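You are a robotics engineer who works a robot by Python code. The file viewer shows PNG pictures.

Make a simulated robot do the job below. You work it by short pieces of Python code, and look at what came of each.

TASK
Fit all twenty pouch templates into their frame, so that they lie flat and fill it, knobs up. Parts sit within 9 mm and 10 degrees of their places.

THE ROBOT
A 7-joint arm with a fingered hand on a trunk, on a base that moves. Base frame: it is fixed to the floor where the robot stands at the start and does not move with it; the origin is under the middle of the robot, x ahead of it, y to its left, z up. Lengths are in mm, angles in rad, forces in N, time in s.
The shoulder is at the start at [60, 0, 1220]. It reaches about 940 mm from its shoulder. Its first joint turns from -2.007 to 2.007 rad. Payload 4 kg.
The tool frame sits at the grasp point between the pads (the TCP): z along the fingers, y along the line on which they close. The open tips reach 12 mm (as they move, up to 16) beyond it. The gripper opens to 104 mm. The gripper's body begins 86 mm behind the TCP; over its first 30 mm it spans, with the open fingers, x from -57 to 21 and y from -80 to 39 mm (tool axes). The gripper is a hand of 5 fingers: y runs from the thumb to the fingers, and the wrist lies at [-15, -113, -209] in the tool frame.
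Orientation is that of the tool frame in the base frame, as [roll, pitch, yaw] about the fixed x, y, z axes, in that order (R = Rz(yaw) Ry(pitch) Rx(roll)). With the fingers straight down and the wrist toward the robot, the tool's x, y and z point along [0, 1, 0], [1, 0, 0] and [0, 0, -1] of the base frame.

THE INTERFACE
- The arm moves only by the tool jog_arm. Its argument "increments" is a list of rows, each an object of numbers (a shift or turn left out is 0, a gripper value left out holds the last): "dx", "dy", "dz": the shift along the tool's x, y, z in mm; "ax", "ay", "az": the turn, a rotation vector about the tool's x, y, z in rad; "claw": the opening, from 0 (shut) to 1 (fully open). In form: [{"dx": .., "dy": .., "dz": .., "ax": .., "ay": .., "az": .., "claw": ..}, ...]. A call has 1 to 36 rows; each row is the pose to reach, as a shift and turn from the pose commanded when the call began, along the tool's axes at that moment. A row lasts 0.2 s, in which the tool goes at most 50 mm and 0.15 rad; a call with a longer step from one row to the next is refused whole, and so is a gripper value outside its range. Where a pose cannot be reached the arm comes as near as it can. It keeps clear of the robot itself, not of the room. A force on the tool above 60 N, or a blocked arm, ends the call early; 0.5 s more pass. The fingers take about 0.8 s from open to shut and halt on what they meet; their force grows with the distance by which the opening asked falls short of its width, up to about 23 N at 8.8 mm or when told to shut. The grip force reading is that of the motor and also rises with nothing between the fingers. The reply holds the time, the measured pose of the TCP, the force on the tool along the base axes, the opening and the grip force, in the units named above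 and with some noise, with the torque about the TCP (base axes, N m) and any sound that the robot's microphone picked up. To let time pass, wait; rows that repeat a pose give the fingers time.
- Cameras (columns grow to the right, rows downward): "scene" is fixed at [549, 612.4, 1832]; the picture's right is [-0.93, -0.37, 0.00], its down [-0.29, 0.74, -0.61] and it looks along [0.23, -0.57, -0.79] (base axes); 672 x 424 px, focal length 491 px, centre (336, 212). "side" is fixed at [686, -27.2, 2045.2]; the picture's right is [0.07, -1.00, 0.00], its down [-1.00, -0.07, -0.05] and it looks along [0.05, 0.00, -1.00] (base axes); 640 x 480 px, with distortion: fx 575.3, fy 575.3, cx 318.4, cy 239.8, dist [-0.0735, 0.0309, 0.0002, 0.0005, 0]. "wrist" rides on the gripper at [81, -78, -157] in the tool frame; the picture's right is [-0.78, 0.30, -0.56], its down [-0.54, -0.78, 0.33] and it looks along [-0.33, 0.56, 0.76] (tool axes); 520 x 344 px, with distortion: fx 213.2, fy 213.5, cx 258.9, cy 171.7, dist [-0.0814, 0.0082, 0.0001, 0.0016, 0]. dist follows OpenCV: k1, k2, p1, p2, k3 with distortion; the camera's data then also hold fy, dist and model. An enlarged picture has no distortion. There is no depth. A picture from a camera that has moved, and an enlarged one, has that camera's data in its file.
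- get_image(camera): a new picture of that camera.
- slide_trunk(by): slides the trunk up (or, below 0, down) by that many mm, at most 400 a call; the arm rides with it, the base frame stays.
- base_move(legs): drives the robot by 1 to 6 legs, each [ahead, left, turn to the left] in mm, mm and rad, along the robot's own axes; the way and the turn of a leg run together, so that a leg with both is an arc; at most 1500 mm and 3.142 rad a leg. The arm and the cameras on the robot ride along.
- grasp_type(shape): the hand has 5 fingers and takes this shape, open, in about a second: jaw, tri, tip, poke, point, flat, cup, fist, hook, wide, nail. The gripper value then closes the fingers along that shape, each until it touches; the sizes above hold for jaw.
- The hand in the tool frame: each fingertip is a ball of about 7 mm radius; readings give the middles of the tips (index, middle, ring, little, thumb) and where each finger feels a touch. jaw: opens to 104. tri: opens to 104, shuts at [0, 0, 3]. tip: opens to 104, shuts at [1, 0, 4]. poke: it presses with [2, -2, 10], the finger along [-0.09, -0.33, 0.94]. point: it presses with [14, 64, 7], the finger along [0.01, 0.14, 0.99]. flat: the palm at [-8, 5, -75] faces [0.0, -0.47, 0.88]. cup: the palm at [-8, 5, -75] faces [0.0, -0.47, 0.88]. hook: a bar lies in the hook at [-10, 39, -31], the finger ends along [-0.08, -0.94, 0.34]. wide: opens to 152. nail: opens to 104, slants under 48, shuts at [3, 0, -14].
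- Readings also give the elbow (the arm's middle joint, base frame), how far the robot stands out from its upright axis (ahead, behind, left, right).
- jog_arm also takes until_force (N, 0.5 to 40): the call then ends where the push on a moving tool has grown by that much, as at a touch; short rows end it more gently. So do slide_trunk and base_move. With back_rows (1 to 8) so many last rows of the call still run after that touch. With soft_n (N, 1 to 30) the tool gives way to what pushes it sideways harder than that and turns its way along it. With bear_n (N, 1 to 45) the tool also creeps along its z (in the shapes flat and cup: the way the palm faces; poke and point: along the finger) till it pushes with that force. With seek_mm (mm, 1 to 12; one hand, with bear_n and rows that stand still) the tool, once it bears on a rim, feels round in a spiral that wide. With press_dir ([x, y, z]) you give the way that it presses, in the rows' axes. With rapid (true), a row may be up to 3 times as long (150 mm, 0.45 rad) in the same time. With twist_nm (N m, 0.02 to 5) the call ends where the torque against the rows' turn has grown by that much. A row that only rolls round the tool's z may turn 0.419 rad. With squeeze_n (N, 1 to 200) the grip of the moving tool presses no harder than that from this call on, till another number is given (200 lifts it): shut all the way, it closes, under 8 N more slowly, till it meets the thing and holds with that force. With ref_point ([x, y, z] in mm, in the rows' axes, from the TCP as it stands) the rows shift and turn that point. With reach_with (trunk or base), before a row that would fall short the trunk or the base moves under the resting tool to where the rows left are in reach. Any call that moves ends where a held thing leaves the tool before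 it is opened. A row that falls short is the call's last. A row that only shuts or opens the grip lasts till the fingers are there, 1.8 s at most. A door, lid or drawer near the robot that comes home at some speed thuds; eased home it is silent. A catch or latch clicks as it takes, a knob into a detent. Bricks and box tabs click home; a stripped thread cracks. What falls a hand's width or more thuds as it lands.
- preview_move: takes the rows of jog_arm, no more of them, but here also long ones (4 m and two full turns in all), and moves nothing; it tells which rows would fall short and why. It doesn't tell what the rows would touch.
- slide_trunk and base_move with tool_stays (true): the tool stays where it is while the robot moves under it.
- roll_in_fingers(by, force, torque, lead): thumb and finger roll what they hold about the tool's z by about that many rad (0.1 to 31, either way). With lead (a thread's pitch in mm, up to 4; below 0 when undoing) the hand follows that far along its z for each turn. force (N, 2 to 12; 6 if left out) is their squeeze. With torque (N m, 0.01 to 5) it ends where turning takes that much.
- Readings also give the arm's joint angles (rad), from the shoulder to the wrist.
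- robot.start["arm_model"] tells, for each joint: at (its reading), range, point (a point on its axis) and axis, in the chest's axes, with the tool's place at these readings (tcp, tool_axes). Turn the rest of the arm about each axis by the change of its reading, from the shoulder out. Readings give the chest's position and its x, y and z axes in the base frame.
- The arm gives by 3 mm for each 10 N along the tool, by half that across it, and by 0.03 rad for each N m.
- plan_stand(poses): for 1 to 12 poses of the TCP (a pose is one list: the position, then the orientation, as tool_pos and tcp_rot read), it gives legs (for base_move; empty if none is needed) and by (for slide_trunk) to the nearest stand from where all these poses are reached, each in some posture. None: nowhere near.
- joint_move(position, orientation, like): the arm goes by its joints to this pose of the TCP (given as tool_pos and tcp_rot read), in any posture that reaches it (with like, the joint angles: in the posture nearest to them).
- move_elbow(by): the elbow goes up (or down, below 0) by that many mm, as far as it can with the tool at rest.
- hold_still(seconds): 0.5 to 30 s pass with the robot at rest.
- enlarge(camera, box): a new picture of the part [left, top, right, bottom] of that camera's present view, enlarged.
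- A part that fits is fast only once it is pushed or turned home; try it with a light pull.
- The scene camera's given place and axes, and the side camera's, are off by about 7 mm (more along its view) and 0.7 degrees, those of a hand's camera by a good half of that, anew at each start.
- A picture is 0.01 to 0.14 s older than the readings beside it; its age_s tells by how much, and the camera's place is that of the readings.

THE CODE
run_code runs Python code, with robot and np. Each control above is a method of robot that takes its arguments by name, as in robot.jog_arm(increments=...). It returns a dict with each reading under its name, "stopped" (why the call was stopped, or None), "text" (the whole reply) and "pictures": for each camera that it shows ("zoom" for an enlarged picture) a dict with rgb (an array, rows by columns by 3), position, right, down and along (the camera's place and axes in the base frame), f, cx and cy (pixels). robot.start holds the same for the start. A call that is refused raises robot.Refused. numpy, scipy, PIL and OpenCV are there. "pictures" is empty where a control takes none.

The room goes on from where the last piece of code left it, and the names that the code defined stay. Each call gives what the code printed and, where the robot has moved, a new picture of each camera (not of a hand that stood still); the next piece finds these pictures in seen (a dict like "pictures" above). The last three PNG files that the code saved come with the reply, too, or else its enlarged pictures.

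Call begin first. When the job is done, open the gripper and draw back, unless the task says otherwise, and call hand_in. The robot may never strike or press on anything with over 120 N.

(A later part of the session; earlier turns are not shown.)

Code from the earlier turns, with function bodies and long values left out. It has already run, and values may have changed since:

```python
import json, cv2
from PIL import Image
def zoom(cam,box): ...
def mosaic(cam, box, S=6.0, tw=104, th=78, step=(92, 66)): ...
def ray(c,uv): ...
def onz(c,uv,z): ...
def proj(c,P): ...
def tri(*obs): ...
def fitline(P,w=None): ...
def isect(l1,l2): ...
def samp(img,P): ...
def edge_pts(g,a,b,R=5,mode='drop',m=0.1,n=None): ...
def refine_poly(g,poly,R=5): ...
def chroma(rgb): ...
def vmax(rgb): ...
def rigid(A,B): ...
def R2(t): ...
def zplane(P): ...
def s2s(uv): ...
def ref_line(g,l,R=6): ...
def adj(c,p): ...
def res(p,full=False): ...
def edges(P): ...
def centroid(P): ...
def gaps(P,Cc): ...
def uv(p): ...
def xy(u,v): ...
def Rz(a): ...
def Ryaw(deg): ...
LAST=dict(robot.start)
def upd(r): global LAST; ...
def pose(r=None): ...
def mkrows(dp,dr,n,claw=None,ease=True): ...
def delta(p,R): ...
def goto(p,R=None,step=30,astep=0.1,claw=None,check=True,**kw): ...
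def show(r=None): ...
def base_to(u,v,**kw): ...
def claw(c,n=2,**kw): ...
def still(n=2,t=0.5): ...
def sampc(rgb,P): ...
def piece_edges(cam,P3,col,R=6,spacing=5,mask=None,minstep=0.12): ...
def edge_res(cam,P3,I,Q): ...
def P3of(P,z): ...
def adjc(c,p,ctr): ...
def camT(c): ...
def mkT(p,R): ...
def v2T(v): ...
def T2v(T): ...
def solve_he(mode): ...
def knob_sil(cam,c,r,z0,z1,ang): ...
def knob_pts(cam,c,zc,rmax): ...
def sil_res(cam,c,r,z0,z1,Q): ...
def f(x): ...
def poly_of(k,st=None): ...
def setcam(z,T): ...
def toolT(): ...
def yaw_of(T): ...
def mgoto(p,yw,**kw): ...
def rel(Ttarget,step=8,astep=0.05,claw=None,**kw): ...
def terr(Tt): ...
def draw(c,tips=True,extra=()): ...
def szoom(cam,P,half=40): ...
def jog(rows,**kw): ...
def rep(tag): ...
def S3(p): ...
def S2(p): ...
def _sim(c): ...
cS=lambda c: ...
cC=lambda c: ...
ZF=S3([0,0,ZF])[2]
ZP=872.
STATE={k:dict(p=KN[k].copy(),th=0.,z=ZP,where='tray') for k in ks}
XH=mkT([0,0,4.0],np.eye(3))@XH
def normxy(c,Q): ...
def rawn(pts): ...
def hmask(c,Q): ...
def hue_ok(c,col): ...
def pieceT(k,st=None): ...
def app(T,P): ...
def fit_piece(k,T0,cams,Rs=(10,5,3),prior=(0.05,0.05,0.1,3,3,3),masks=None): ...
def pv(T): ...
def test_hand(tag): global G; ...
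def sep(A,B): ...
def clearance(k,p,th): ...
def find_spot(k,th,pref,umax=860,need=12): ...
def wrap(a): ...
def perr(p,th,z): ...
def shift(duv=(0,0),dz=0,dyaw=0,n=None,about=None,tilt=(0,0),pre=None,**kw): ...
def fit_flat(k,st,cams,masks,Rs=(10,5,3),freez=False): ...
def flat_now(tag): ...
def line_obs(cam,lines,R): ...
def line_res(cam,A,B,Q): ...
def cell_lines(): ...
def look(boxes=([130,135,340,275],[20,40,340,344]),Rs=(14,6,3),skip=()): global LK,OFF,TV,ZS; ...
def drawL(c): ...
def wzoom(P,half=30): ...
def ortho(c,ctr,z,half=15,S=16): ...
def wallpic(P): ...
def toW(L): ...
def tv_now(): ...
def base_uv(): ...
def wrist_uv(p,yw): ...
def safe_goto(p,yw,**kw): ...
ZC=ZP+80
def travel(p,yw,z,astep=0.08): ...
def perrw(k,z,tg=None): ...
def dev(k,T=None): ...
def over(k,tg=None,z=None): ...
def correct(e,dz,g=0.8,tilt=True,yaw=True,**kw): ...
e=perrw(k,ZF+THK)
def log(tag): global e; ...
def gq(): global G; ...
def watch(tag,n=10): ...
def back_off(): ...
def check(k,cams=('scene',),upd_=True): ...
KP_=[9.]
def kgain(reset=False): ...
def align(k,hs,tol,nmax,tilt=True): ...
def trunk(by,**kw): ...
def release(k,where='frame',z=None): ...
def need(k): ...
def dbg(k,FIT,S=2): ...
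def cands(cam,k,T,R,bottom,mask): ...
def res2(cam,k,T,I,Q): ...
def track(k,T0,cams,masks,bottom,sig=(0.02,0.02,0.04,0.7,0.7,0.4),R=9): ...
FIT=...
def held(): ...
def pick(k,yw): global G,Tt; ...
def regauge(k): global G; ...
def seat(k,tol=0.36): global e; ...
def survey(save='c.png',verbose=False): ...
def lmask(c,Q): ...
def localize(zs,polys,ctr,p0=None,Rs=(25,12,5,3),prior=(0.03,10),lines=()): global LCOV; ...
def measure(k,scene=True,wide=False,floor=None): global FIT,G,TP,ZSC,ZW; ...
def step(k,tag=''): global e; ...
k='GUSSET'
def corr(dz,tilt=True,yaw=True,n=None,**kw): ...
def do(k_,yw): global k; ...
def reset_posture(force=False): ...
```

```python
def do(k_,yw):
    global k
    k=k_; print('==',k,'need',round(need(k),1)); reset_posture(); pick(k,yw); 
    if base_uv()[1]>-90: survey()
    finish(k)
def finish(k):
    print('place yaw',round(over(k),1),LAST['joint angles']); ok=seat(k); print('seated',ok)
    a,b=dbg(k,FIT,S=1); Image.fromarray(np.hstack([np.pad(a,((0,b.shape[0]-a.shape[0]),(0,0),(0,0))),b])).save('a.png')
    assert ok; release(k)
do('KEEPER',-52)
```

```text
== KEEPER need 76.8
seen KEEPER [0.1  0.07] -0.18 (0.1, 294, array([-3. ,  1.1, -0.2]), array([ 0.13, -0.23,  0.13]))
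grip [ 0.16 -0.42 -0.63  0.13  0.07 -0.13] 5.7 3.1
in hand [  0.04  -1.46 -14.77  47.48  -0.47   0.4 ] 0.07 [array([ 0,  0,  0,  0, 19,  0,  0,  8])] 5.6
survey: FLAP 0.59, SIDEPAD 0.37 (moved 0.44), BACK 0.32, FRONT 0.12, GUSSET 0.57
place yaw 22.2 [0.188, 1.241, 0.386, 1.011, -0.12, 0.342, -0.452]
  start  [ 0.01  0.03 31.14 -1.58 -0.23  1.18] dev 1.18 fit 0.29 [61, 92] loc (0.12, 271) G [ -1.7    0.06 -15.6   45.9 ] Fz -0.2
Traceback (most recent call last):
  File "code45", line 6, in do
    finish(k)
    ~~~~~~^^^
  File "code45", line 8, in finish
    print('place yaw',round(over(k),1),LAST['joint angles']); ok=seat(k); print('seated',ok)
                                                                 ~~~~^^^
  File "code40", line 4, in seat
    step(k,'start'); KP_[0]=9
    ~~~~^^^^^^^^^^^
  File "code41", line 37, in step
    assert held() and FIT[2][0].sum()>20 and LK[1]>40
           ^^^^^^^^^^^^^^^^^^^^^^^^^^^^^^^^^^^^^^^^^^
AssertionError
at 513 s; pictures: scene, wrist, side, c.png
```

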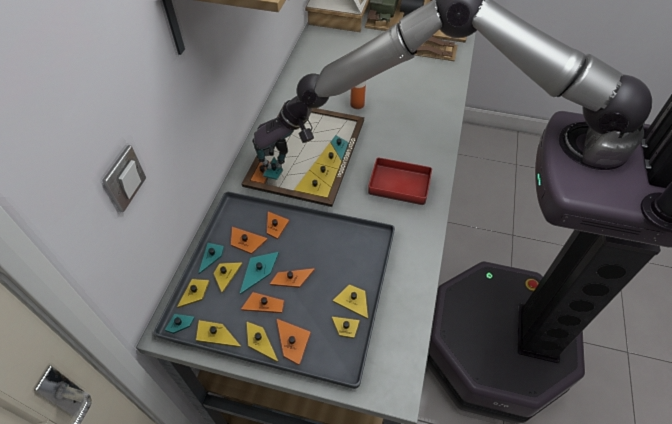

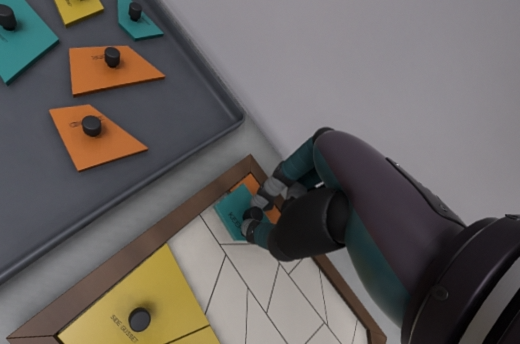

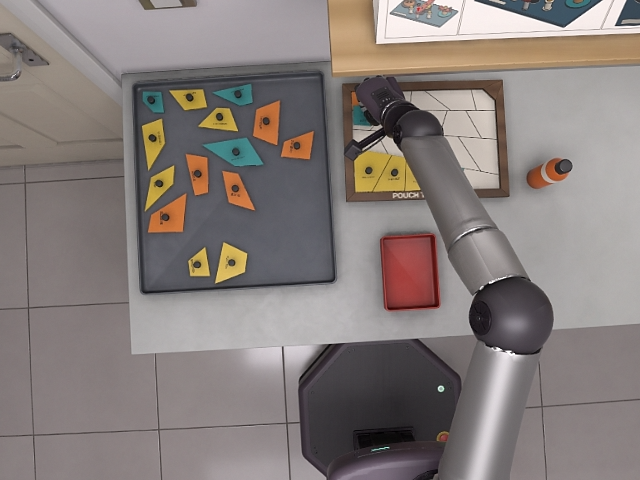

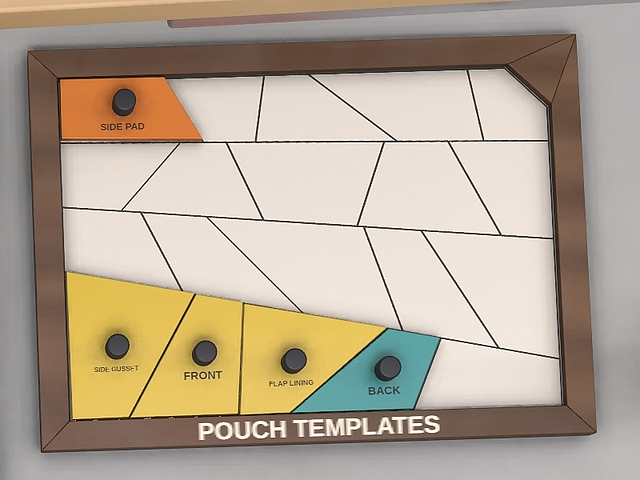

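```python
print(LAST['text'][:520]); a,b=dbg(k,FIT); Image.fromarray(a).save('a.png'); Image.fromarray(b).save('b.png')
```

```text
time: 513.0
tool_pos: [1012.3, -105.1, 922.6]
tcp_rot: [-3.139, -0.002, 2.089]
force: [-0.2, 0.2, -0.2]
mean force: [0.03, -0.09, -0.16]
moment: [-0.02, 0.04, -0.01]
width: 3.8
finger_force: 2.9
shape: tip
fingertips: [[2.0, 9.7, 5.1], [-7.6, -3.9, -54.3], [-24.8, -5.7, -61.0], [-36.4, -6.4, -67.1], [0.1, -13.9, 3.8]]
touch: [[0.9, 5.0, 5.2], -, -, -, [-0.4, -7.8, 4.6]]
joint angles: [0.188, 1.241, 0.386, 1.011, -0.12, 0.342, -0.45]
elbow: [646.3, -271.5, 1333.2]
trunk travel left (down, up): [-799.0, 191.0]
robot
at 513 s; pictures: a.png, b.png
```

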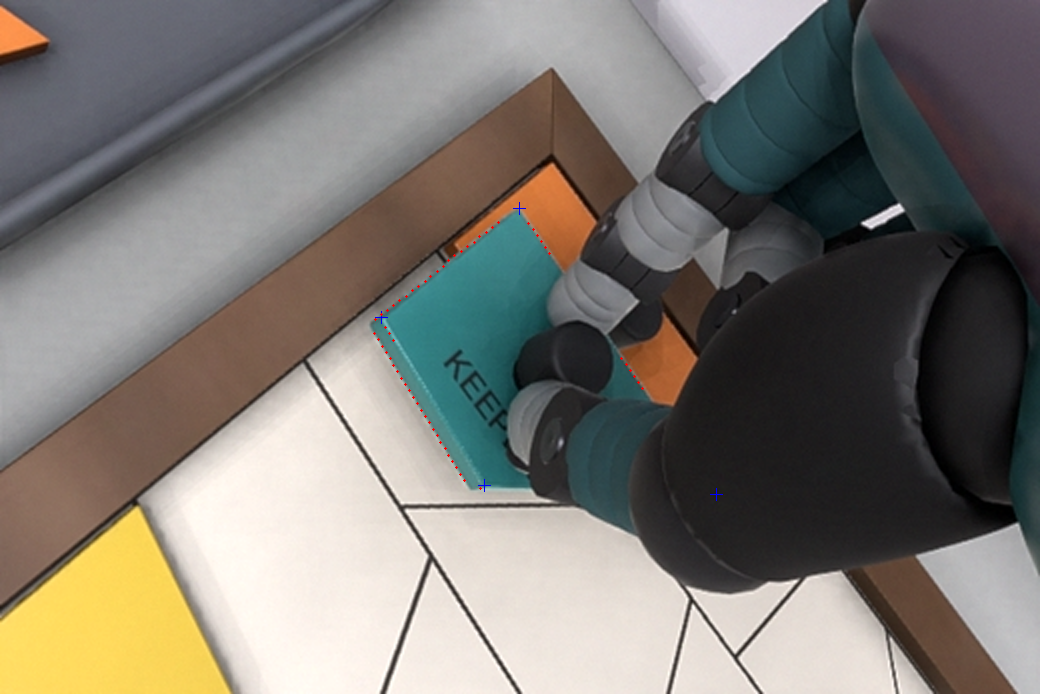

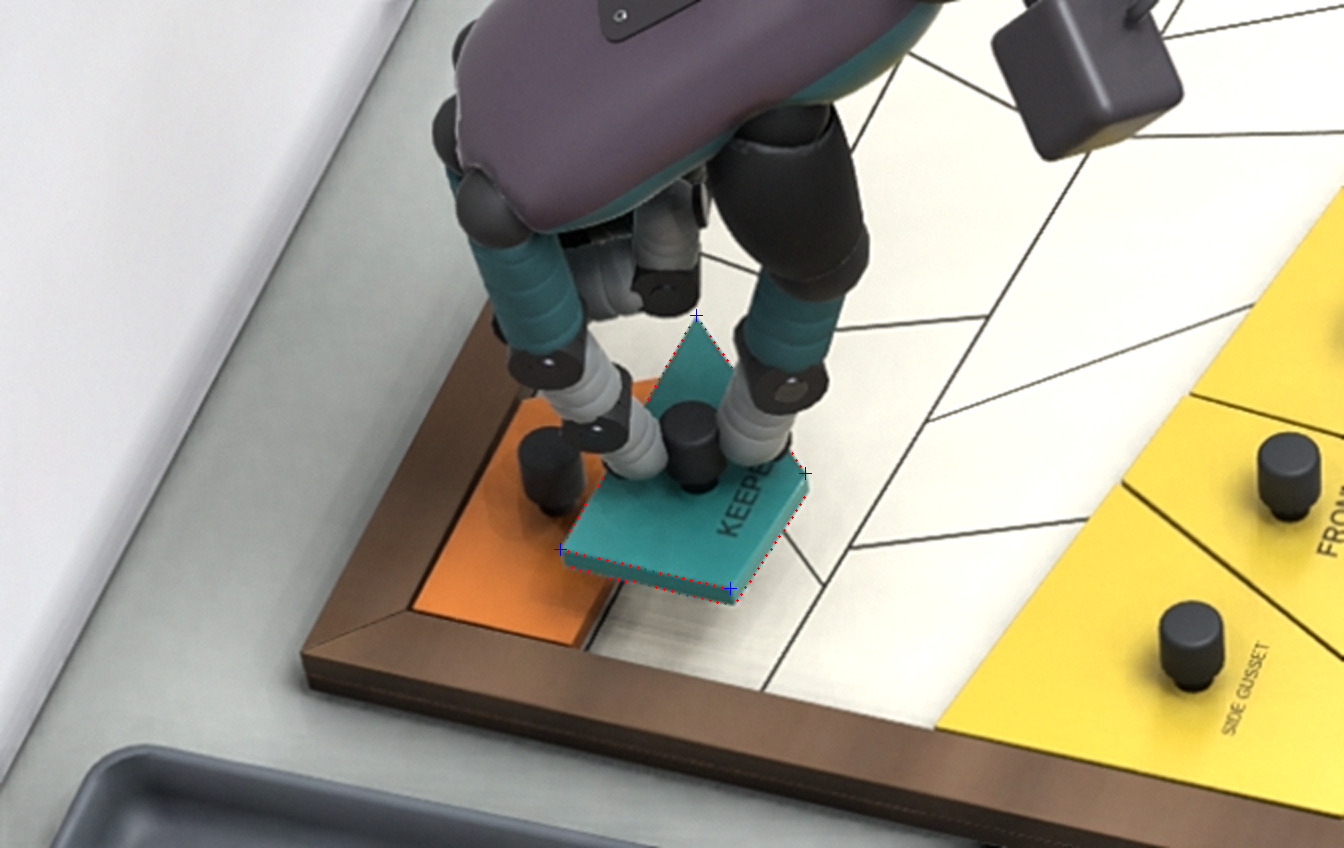

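```python
def held():
    f=np.array(LAST['fingertips']); return LAST['finger_force']>1.5 and f[0,1]-f[4,1]>19.5
def finish(k,go=True):
    if go: print('place yaw',round(over(k),1),LAST['joint angles'])
    ok=seat(k); print('seated',ok)
    a,b=dbg(k,FIT,S=1); Image.fromarray(np.hstack([np.pad(a,((0,b.shape[0]-a.shape[0]),(0,0),(0,0))),b])).save('a.png')
    assert ok; release(k)
finish(k,False)
```

```text
start  [ 0.02  0.05 31.18 -1.55 -0.2   1.07] dev 1.15 fit 0.32 [65, 92] loc (0.12, 272) G [ -1.71   0.09 -15.59  45.92] Fz -0.1
  down   [ 0.21 -0.59 15.66 -0.67 -0.15  0.07] dev 0.79 fit 0.34 [65, 90] loc (0.12, 262) G [ -1.67   0.13 -15.58  45.93] Fz -0.7
  down   [-0.19 -0.17  8.86 -0.56 -0.41 -0.23] dev 0.68 fit 0.35 [74, 74] loc (0.12, 240) G [ -1.25  -0.27 -16.01  45.55] Fz -0.2
  align  [-0.05 -0.11  9.8  -0.05 -0.41 -0.19] dev 0.15 fit 0.30 [73, 71] loc (0.12, 243) G [ -1.21  -0.33 -16.1   45.55] Fz 0.0
  in     [ 0.18 -0.43  2.78  0.14 -0.29 -0.34] dev 0.31 fit 0.31 [63, 71] loc (0.12, 228) G [ -1.35  -0.01 -15.83  45.75] Fz -0.4
  touch  [-0.38 -0.22 -0.05  0.36  0.25 -0.65] dev 0.51 fit 0.24 [61, 70] loc (0.11, 232) G [ -1.17   0.04 -15.33  45.95] Fz 0.5
  lift   [-0.42  0.11  2.28  0.25 -0.37 -0.44] dev 0.54 fit 0.31 [63, 66] loc (0.12, 227) G [ -1.27   0.07 -15.58  45.86] Fz -0.3
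  align  [ 0.43 -0.15  0.38 -0.18 -0.06 -0.82] dev 0.53 fit 0.22 [60, 70] loc (0.1, 231) G [ -1.28   0.02 -15.51  45.93] Fz -0.1
  align  [ 0.52  0.17  2.41 -0.4  -0.13 -0.48] dev 0.69 fit 0.29 [59, 71] loc (0.11, 231) G [ -1.29   0.11 -15.66  45.71] Fz -0.4
  align  [ 0.51  0.42  2.38  0.11 -0.12 -0.36] dev 0.57 fit 0.31 [57, 69] loc (0.11, 228) G [ -1.29   0.23 -15.55  45.73] Fz -0.1
  align  [-0.21  0.44  0.67  0.4   0.1  -0.79] dev 0.58 fit 0.25 [60, 71] loc (0.1, 231) G [ -1.31   0.19 -15.28  46.  ] Fz -0.3
  align  [ 0.18 -0.1   2.03 -0.29 -0.24 -0.39] dev 0.32 fit 0.29 [60, 71] loc (0.11, 232) G [ -1.3    0.07 -15.65  45.82] Fz 0.5
  touch  [ 0.28  0.06  0.3  -0.13  0.03 -0.79] dev 0.34 fit 0.23 [60, 70] loc (0.11, 230) G [ -1.3    0.04 -15.43  45.97] Fz -0.6
seated True
at 535 s; pictures: scene, wrist, side, a.png
```

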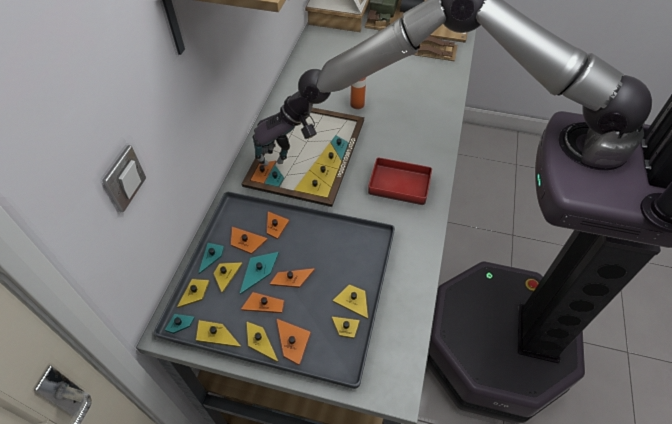

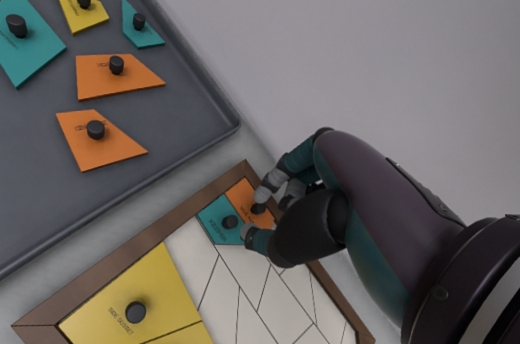

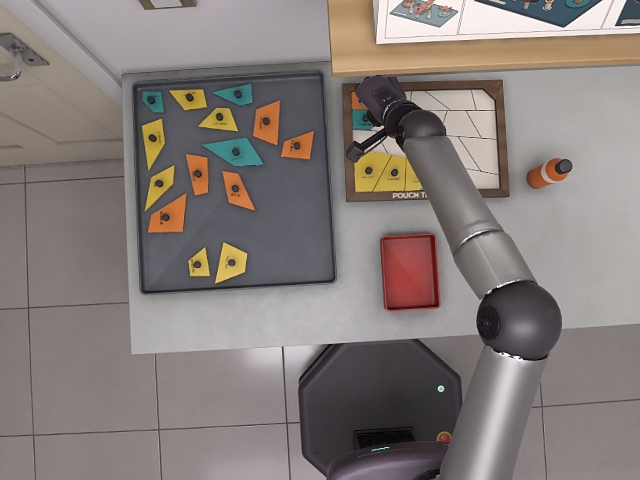

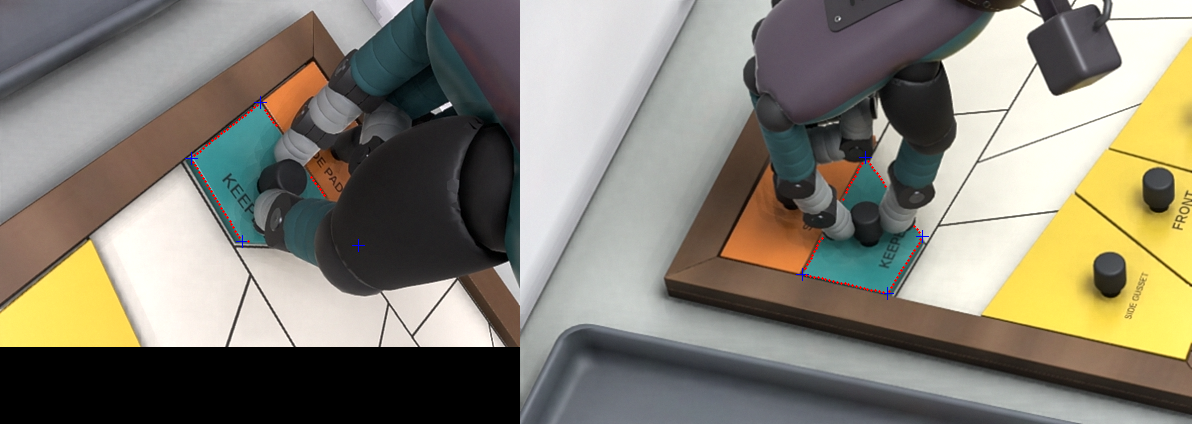

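```python
reset_posture(); claw(0.25)
travel(xy(950,125),0,ZC)
for yw in (0,-15,-30):
    safe_goto([*xy(960,125),ZP+55],yw); still(1); x,y,h=LAST['robot x, y, heading']
    print(yw,LAST['stands out'][0]-(np.array(LAST['tool_pos'][:2])-[x,y])@[np.cos(h),np.sin(h)])
look(Rs=(20,8,3)); print(LK,base_uv(),[ (j,uv(STATE[j]['p'])) for j in('RAIN','BELT','HOOK')])
survey()
c=setcam(zoom('wrist',[60,20,400,245]),TV@XH); im=c['rgb'].copy()
for uu,col in((1120,(255,0,0)),(1110,(0,0,255))):
    for q in proj(c,P3of(np.array([xy(uu,v) for v in np.arange(-50,300,10)]),ZF-4.2)): cv2.circle(im,tuple(np.int32(q)),1,col,-1)
Image.fromarray(cv2.resize(im,None,fx=2,fy=2)).save('a.png')
```

```text
0 42.7856598889864
-15 44.52174579664518
-30 42.60901811001486
(0.11, 274, array([-0.9,  1.5,  1.1]), array([-0.23, -0.11, -0.04])) [218.9  106.16] [('RAIN', array([1055.25,  210.68])), ('BELT', array([1055.61,  130.54])), ('HOOK', array([1056.04,   30.28]))]
survey: KEEPER 0.43 (moved 0.46), FLAP 0.59, SIDEPAD 0.39, BACK 0.32, FRONT 0.12, GUSSET 0.57
at 548 s; pictures: scene, wrist, side, c.png, a.png
```

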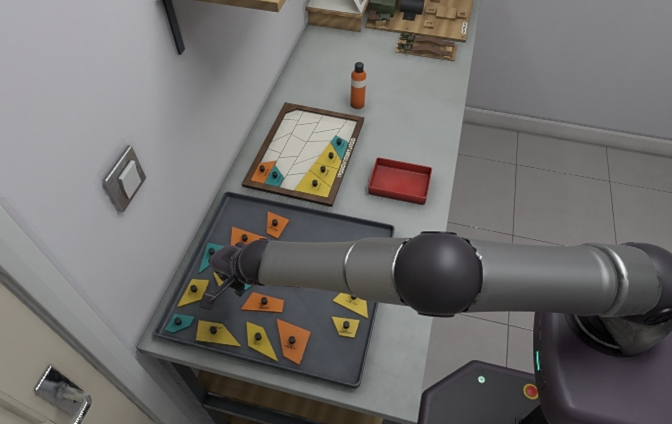

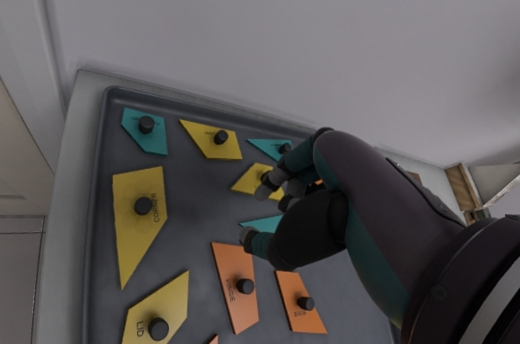

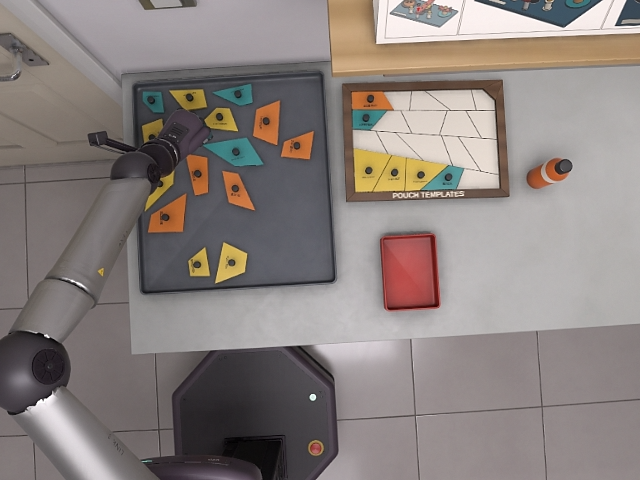

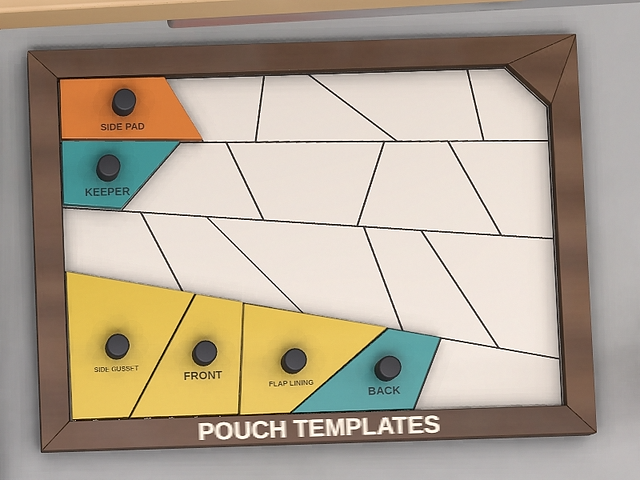

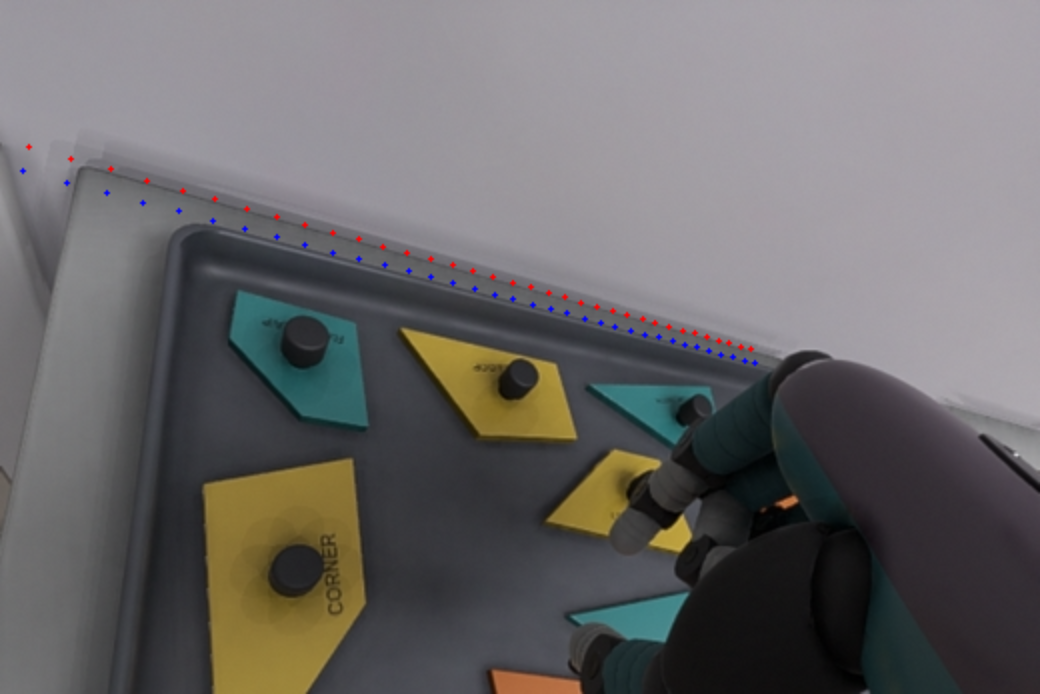

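```python
def stage(k_,y1,y2,pref=(770,-40)):
    global k,e
    k=k_; print('== stage',k,'need',round(need(k),1)); reset_posture(); th0=STATE[k]['th']; pick(k,y1)
    th=th0+np.radians(y2-y1); s=find_spot(k,th,pref,need=22); p=xy(*s[1:]); tg=dict(p=p,th=th); print('spot',s)
    print('yaw',over(k,tg,ZP+32),LAST['joint angles'])
    def st_(wide=False):
        global e
        still(1); measure(k,wide=wide,floor=ZP); e=perrw(k,ZP,tg); print('  ',e,[int(x.sum()) for x in FIT[2]],LK[:2],LAST['force'][2]); assert held()
    st_(True); shift(-e[:2],dz=8-e[2],n=5); st_()
    r=shift(dz=-e[2]-0.7,n=4,until_force=4); st_()
    if e[2]>0.7 and LAST['force'][2]<1.5: shift(dz=-e[2]-0.5); st_()
    assert e[2]<1.0
    release(k,'tray',ZP); still(1); look()
    zc=szoom('scene',[*STATE[k]['p'],ZP],40); zw=setcam(zoom('wrist',[150,150,320,290]),TV@XH)
    s1,o=fit_flat(k,STATE[k],[zc,zw],[None,hmask],Rs=(6,3)); print('staged',uv(s1['p']-STATE[k]['p']),o[1:3]); STATE[k]=s1
stage('BELT',-20,78)
```

```text
== stage BELT need 168.4
seen BELT [-0.    0.08] 0.02 (0.12, 214, array([-0.7,  0.6,  0.6]), array([ 0.19, -0.15,  0.08]))
grip [ 0.58 -0.32 -0.01  0.04 -0.   -0.09] 13.9 3.2
in hand [  0.02   0.36 -15.04  13.74   0.65   0.36] 0.32 [array([29, 12,  0, 36,  0,  0,  8, 37])] 13.9
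spot (np.float64(2.0), np.int64(770), np.int64(-42))
yaw 77.16041281634102 [0.674, 1.265, 0.976, 1.641, -0.555, 0.522, -1.105]
   [-0.28 -2.77 31.75 -0.61 -1.72 -0.56] [121, 134] (0.13, 92) -1.3
   [-0.39 -0.61  8.5  -0.65 -1.97 -0.74] [122, 135] (0.11, 81) -0.3
   [-0.29  0.26 -0.29 -0.84 -0.7   0.71] [81, 90] (0.15, 79) 1.7
staged [-0.11  0.05] (np.float64(0.15423537841068996), [array([40, 16,  9, 27]), array([34,  0, 15, 33])])
at 582 s; pictures: scene, wrist, side, 1505_zoom.png, 1506_zoom.png, 1507_zoom.png
```

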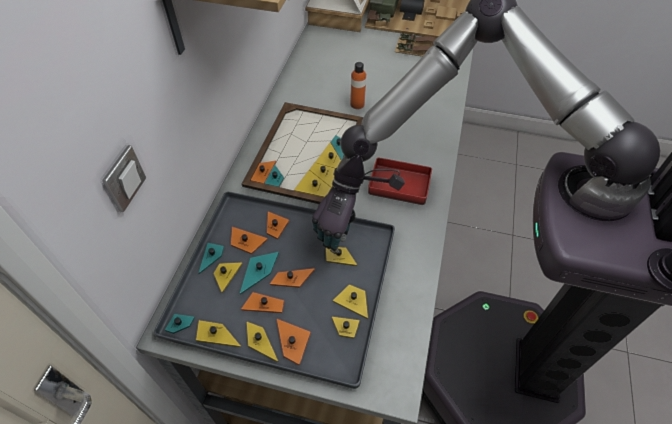

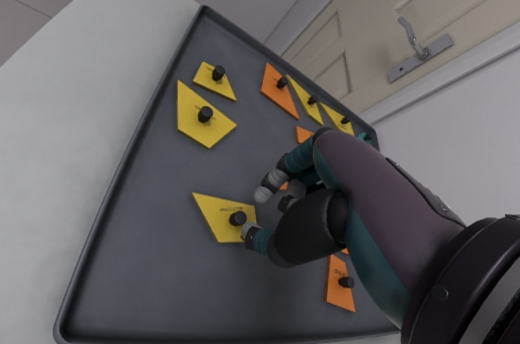

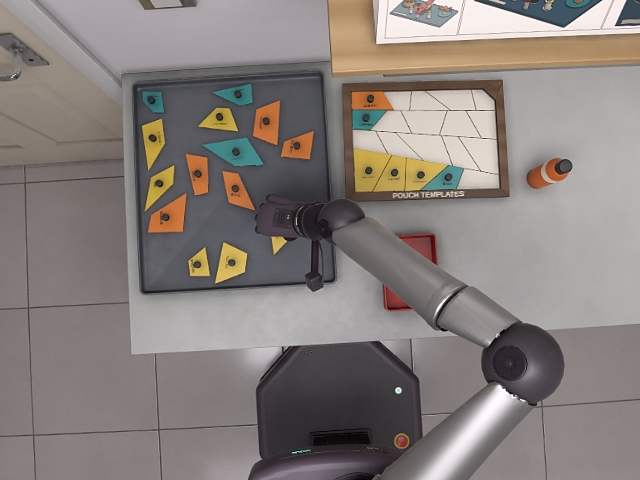

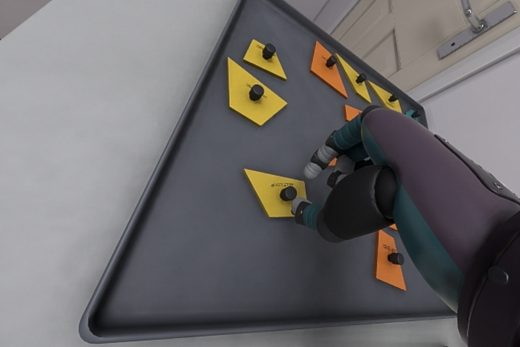

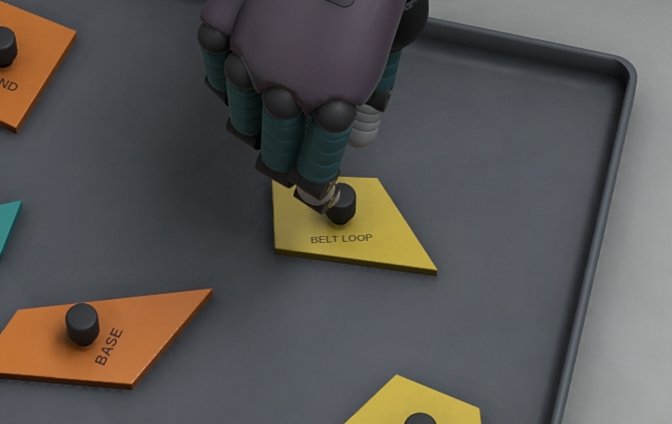

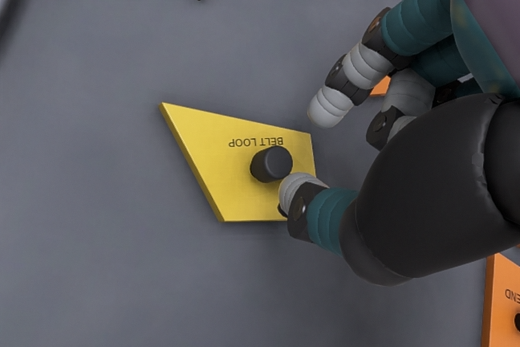

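```python
do('BELT',-62)
```

```text
== BELT need 71.1
posture [0.11, 0.424, 0.082, 2.011, -0.014, 0.066, -0.038] -> [0.108, 0.426, 0.08, 2.011, -0.014, 0.066, -0.037]
seen BELT [-0.11  0.01] 0.03 (0.12, 247, array([-1.2, -1.9,  0.4]), array([-0.13,  0.07, -0.02]))
grip [-0.03 -0.05  0.14 -0.05  0.04 -0.31] 9.7 3.3
in hand [  1.16   0.18 -15.78 153.82  -0.64  -0.97] 0.27 [array([28,  0, 14, 13, 46, 22,  0,  0])] 9.5
survey: KEEPER 0.44, FLAP 0.59, SIDEPAD 0.39, BACK 0.32, FRONT 0.12, GUSSET 0.57
place yaw 7.5 [0.108, 1.084, 0.188, 1.292, -0.283, 0.138, 0.056]
  start  [ 3.01  1.19 32.47 -2.48  1.53 -2.03] dev 4.14 fit 0.34 [160, 133] loc (0.14, 292) G [  1.53   0.66 -16.03 151.58] Fz 0.3
  down   [ 1.37 -0.8  15.14  4.06  0.39 -1.55] dev 4.34 fit 0.34 [145, 142] loc (0.16, 267) G [  2.32  -0.07 -16.17 155.83] Fz -0.6
  down   [-0.24 -0.4   9.88 -3.25 -0.71  2.69] dev 2.66 fit 0.34 [146, 143] loc (0.17, 258) G [  1.42   0.11 -16.21 152.04] Fz 0.1
  align  [-0.72 -0.57  8.09  0.92  0.12  0.61] dev 0.98 fit 0.49 [139, 103] loc (0.16, 229) G [  1.73  -0.36 -16.79 153.59] Fz -0.1
  align  [-0.13 -0.01 10.71  2.18 -0.54  1.54] dev 1.62 fit 0.47 [148, 98] loc (0.15, 238) G [  1.27  -0.33 -16.04 155.36] Fz 0.5
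  align  [ 0.57  0.39  8.7  -1.74  0.17 -0.89] dev 1.46 fit 0.30 [147, 138] loc (0.16, 234) G [  1.64   0.02 -16.29 153.3 ] Fz -0.4
  align  [ 0.22 -0.56  9.32 -0.55  0.27 -0.09] dev 0.69 fit 0.29 [159, 142] loc (0.15, 237) G [  1.68  -0.01 -16.42 153.36] Fz 0.4
  align  [ 0.29 -0.53 10.66  1.29  0.05  0.56] dev 1.58 fit 0.31 [147, 142] loc (0.17, 249) G [  1.51  -0.29 -16.29 154.69] Fz 0.7
  align  [-0.51  0.48  8.96  0.34 -0.05  0.71] dev 0.76 fit 0.32 [153, 136] loc (0.15, 237) G [  1.55  -0.28 -16.27 154.66] Fz -0.6
  align  [-0.11 -0.19 10.27 -0.17 -0.1   0.8 ] dev 0.20 fit 0.31 [148, 142] loc (0.17, 240) G [  1.54  -0.28 -16.27 154.65] Fz -1.1
  in     [ 0.04 -0.29  2.38 -0.31 -0.26  1.08] dev 0.33 fit 0.20 [95, 88] loc (0.14, 226) G [  1.48  -0.34 -16.38 154.51] Fz 0.2
  touch  [ 0.48 -0.09 -0.19 -0.22  0.49  0.09] dev 0.61 fit 0.20 [96, 87] loc (0.13, 221) G [  1.8   -0.45 -16.22 154.59] Fz 0.2
  lift   [-0.67  0.    1.2  -1.67 -0.48  0.88] dev 1.98 fit 0.18 [96, 86] loc (0.14, 224) G [  1.53  -0.19 -16.62 153.07] Fz 0.2
  align  [ 0.15 -0.07  2.77 -0.59  0.11 -0.24] dev 0.48 fit 0.22 [95, 87] loc (0.15, 224) G [  1.85  -0.06 -16.95 152.58] Fz -1.3
  align  [ 0.19  0.02  1.59 -0.05  0.11 -0.17] dev 0.21 fit 0.23 [95, 86] loc (0.14, 227) G [  1.87  -0.15 -17.09 152.62] Fz 0.5
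  touch  [ 0.54 -0.42 -0.64  0.11  0.52 -0.19] dev 0.69 fit 0.17 [96, 87] loc (0.16, 224) G [  1.97  -0.33 -16.83 152.78] Fz 0.9
  lift   [-0.67 -0.29  1.6   1.83 -0.31  0.66] dev 1.39 fit 0.24 [95, 87] loc (0.17, 226) G [  1.67  -0.45 -16.78 154.51] Fz 0.6
  align  [-0.17 -0.55  3.05 -0.36 -0.27  0.64] dev 0.49 fit 0.24 [96, 85] loc (0.16, 229) G [  1.57  -0.3  -16.74 153.92] Fz -0.4
  align  [-0.14 -0.15  1.27 -0.41 -0.3   0.67] dev 0.42 fit 0.20 [96, 87] loc (0.15, 223) G [  1.59  -0.39 -16.8  153.87] Fz 0.5
  align  [-0.13  0.05  2.41  0.03 -0.37  0.89] dev 0.15 fit 0.21 [96, 86] loc (0.16, 227) G [  1.55  -0.34 -16.8  153.82] Fz 0.2
  touch  [ 0.27  0.16 -0.16 -0.08  0.45  0.76] dev 0.29 fit 0.15 [96, 84] loc (0.15, 224) G [  1.58  -0.27 -16.63 153.69] Fz 0.5
seated True
at 654 s; pictures: scene, wrist, side, c.png, a.png
```

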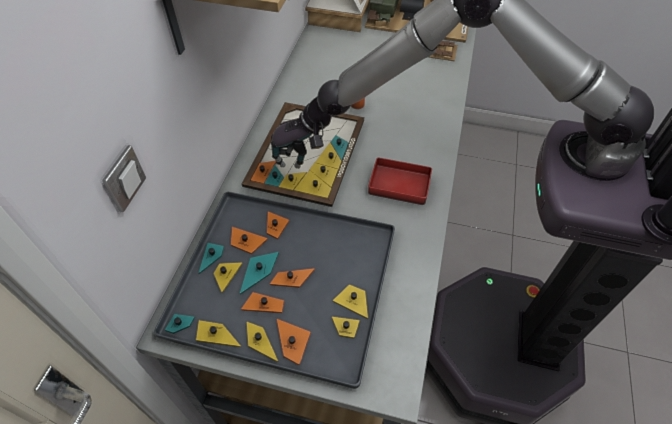

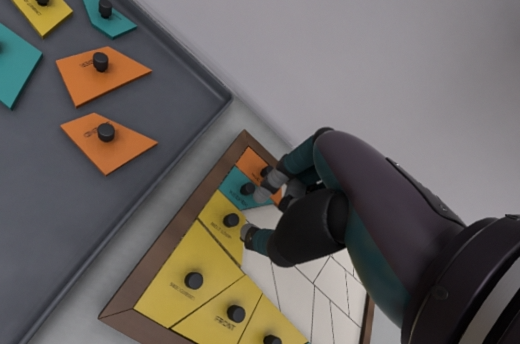

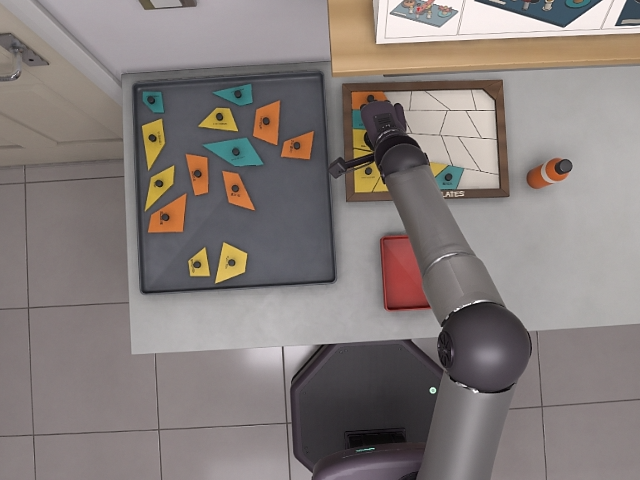

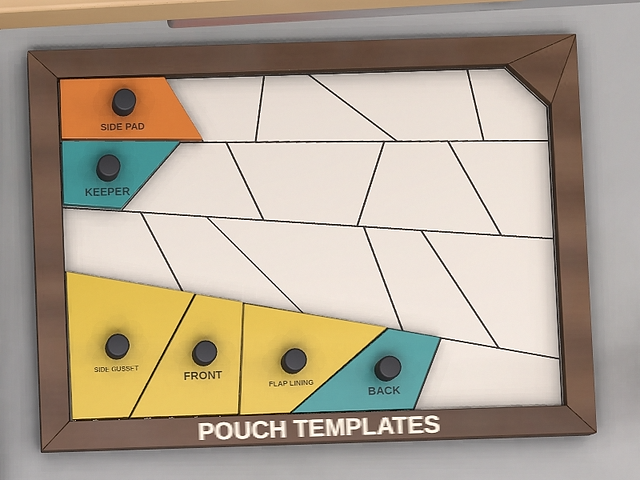

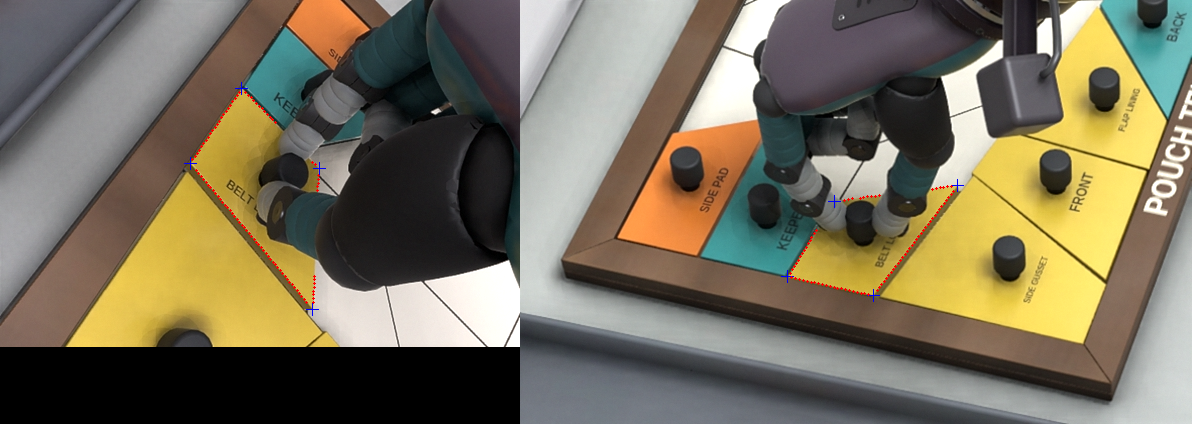

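```python
do('LID',-72)
do('LIDLIN',-4)
```

```text
== LID need 89.5
seen LID [-0.   -0.02] -0.03 (0.13, 260, array([-1.8,  1.6,  1.5]), array([-0.23, -0.02, -0.17]))
grip [ 0.28  0.19 -0.21  0.01 -0.08 -0.08] 7.3 3.9
in hand [ -0.72  -0.36 -15.8   65.25   0.68  -1.08] 0.35 [array([15, 15, 15, 26, 32,  0,  0, 44])] 6.6
survey: BELT 0.48 (moved 0.29), KEEPER 0.47, FLAP 0.59, SIDEPAD 0.39, BACK 0.32, FRONT 0.12, GUSSET 1.08 (moved 1.83)
place yaw 17.1 [0.265, 1.129, 0.436, 1.286, -0.489, 0.192, -0.044]
  start  [ 3.79 -0.59 29.92  0.74  0.71 -0.97] dev 3.79 fit 0.36 [175, 154] loc (0.14, 421) G [ -0.94  -0.34 -16.05  65.61] Fz 0.5
  down   [-0.3  -0.69 14.94  0.12 -0.01 -0.37] dev 0.45 fit 0.21 [188, 150] loc (0.15, 415) G [ -0.86  -0.41 -16.22  65.5 ] Fz -0.5
  down   [-0.21 -0.4  10.05  0.08  0.02 -0.27] dev 0.25 fit 0.23 [188, 146] loc (0.16, 388) G [ -0.85  -0.4  -16.18  65.46] Fz 0.1
  in     [-0.23  0.09  2.81  0.   -0.   -0.04] dev 0.24 fit 0.15 [113, 92] loc (0.15, 373) G [ -0.89  -0.3  -16.05  65.38] Fz -0.5
  touch  [ 0.02  0.01 -0.29  0.04  0.    0.12] dev 0.05 fit 0.14 [113, 92] loc (0.15, 375) G [ -0.87  -0.54 -15.77  65.41] Fz 2.6
seated True
== LIDLIN need 3.7
seen LIDLIN [-0.02  0.1 ] -0.04 (0.12, 255, array([-1. ,  1.9,  0.3]), array([0.03, 0.01, 0.08]))
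grip [-0.2   0.28  0.43 -0.06  0.05 -0.37] 8.0 3.2
in hand [  0.43   0.01 -16.12  -1.14   0.29   1.1 ] 0.14 [array([ 3,  9, 52, 33,  0,  0, 54,  0])] 7.4
survey: BELT 0.45, KEEPER 0.47, LID 0.41 (moved 0.48), FLAP 0.58, SIDEPAD 0.38, BACK 0.32, FRONT 0.12, GUSSET 1.09
place yaw -2.3 [0.042, 1.159, 0.072, 1.112, -0.284, 0.225, 0.248]
  start  [ 1.07 -0.57 30.54  0.22  0.11  1.6 ] dev 1.15 fit 0.41 [113, 96] loc (0.16, 408) G [  0.53  -0.08 -16.54  -0.98] Fz 0.2
  down   [-0.62  0.03 16.24 -0.03 -0.1   0.76] dev 0.64 fit 0.36 [127, 121] loc (0.18, 411) G [  0.38   0.23 -16.14  -1.22] Fz -1.3
  down   [-0.08 -0.33  9.53  0.02  0.05  0.62] dev 0.29 fit 0.31 [139, 132] loc (0.19, 384) G [  0.51  -0.09 -16.41  -1.17] Fz -0.4
  in     [ 0.1  -0.08  1.88  0.03  0.04  0.74] dev 0.14 fit 0.14 [98, 76] loc (0.18, 374) G [  0.51  -0.34 -16.65  -1.15] Fz 0.0
  touch  [-0.   -0.61  0.08  0.    0.69  0.3 ] dev 0.56 fit 0.17 [95, 78] loc (0.18, 375) G [  0.78  -0.15 -16.25  -1.18] Fz 0.8
  lift   [-0.3  -0.17  2.08  0.05  0.2   0.56] dev 0.31 fit 0.14 [97, 78] loc (0.19, 379) G [  0.51  -0.18 -16.47  -1.13] Fz -1.0
  touch  [ 0.12 -0.06 -0.07  0.04  0.72  0.18] dev 0.13 fit 0.18 [95, 76] loc (0.18, 370) G [  0.71  -0.33 -16.31  -1.14] Fz 2.0
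seated True
at 741 s; pictures: scene, wrist, side, c.png, a.png
```

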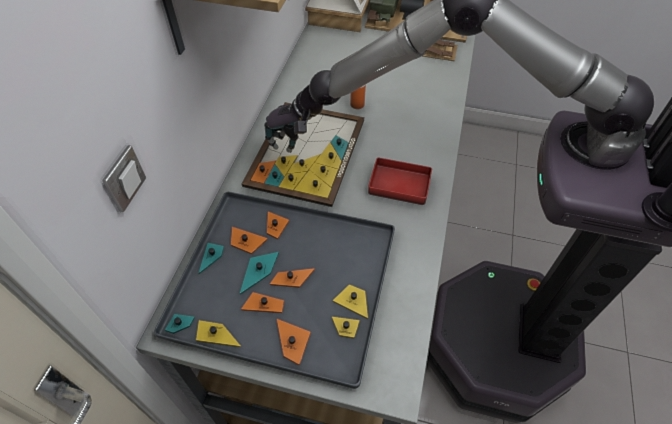

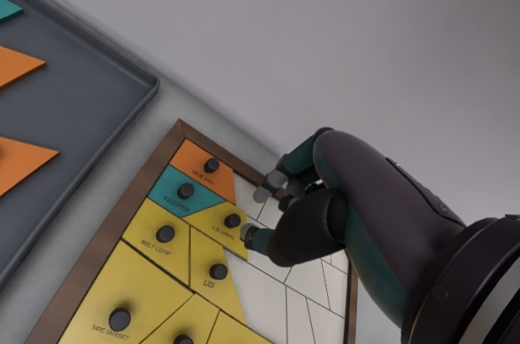

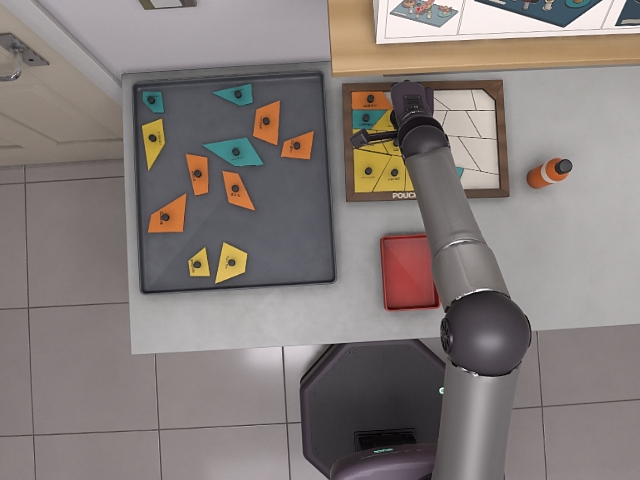

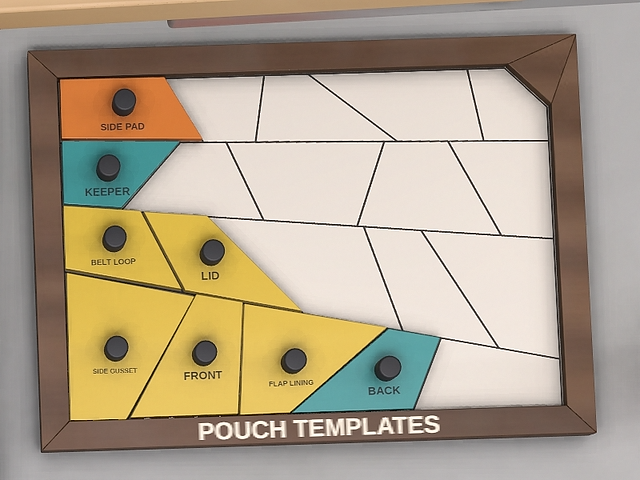

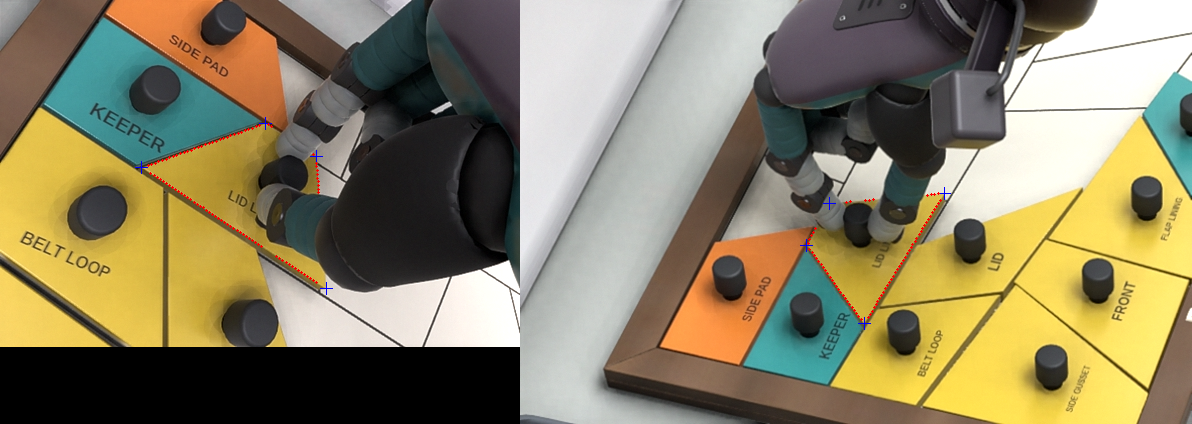

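```python
stage('HOOK',-20,78,pref=(730,-60))
stage('RAIN',-20,80,pref=(800,-20))
survey()
```

```text
== stage HOOK need 167.7
seen HOOK [0.01 0.21] -0.07 (0.11, 155, array([-0.8,  2.2, -1.1]), array([ 0.14,  0.28, -0.05]))
grip [ 0.8   0.29  0.45  0.05 -0.08 -0.23] 11.9 4.1
in hand [ -0.74  -0.28 -15.84  15.33  -1.06  -1.34] 0.17 [array([39, 13,  0, 23,  0,  0,  0, 44])] 11.9
spot (np.float64(24.08318915758459), np.int64(754), np.int64(-58))
yaw 75.58693300588564 [0.744, 1.335, 1.084, 1.684, -0.803, 0.562, -0.901]
   [ 0.42  0.05 31.79 -0.23  0.62  0.45] [125, 155] (0.09, 66) -0.8
   [ 0.34  0.08  9.19 -0.04  0.31 -0.71] [133, 155] (0.1, 54) -0.7
   [ 0.04 -0.   -0.29 -0.15 -0.25  0.6 ] [90, 102] (0.11, 55) 2.8
staged [-0.04 -0.01] (np.float64(0.10710086654778195), [array([47, 19,  4, 32]), array([43,  0,  5, 39])])
== stage RAIN need -177.7
posture [0.183, 0.449, 0.162, 1.991, -0.368, 0.068, 0.29] -> [0.154, 0.45, 0.127, 1.99, -0.173, 0.061, 0.099]
seen RAIN [ 0.02 -0.01] 0.05 (0.08, 109, array([-1.1,  3.1, -1.4]), array([-0.02,  0.32,  0.02]))
grip [-0.35 -0.12  0.14 -0.2   0.11 -0.03] 10.1 3.4
in hand [ -0.51   0.41 -15.91  14.48   1.83  -1.08] 0.24 [array([12,  3,  0,  1,  7,  0,  0,  1, 22, 12])] 10.1
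spot (np.float64(34.058772731852805), np.int64(826), np.int64(-42))
yaw 78.392198762254 [0.55, 1.321, 0.935, 1.381, -0.419, 0.649, -1.255]
   [ 1.51 -1.29 29.5  -2.48 -2.37  0.21] [78, 83] (0.17, 185) -0.9
   [ 0.06 -0.25  8.91 -3.07 -2.85 -0.4 ] [75, 82] (0.18, 188) 0.6
   [ 0.2   0.16 -0.   -3.19 -0.55 -0.36] [48, 63] (0.17, 185) 1.5
staged [-0.04  0.27] (np.float64(0.12337624543141956), [array([21, 12,  4, 14,  9]), array([19,  0,  8, 20, 11])])
survey: BELT 0.49, LIDLIN 0.29 (moved 0.31), KEEPER 0.26 (moved 0.18), LID 0.33 (moved 0.17), FLAP 0.58, SIDEPAD 0.38, BACK 0.30, FRONT 0.09, GUSSET 1.11
at 826 s; pictures: scene, wrist, side, c.png
```

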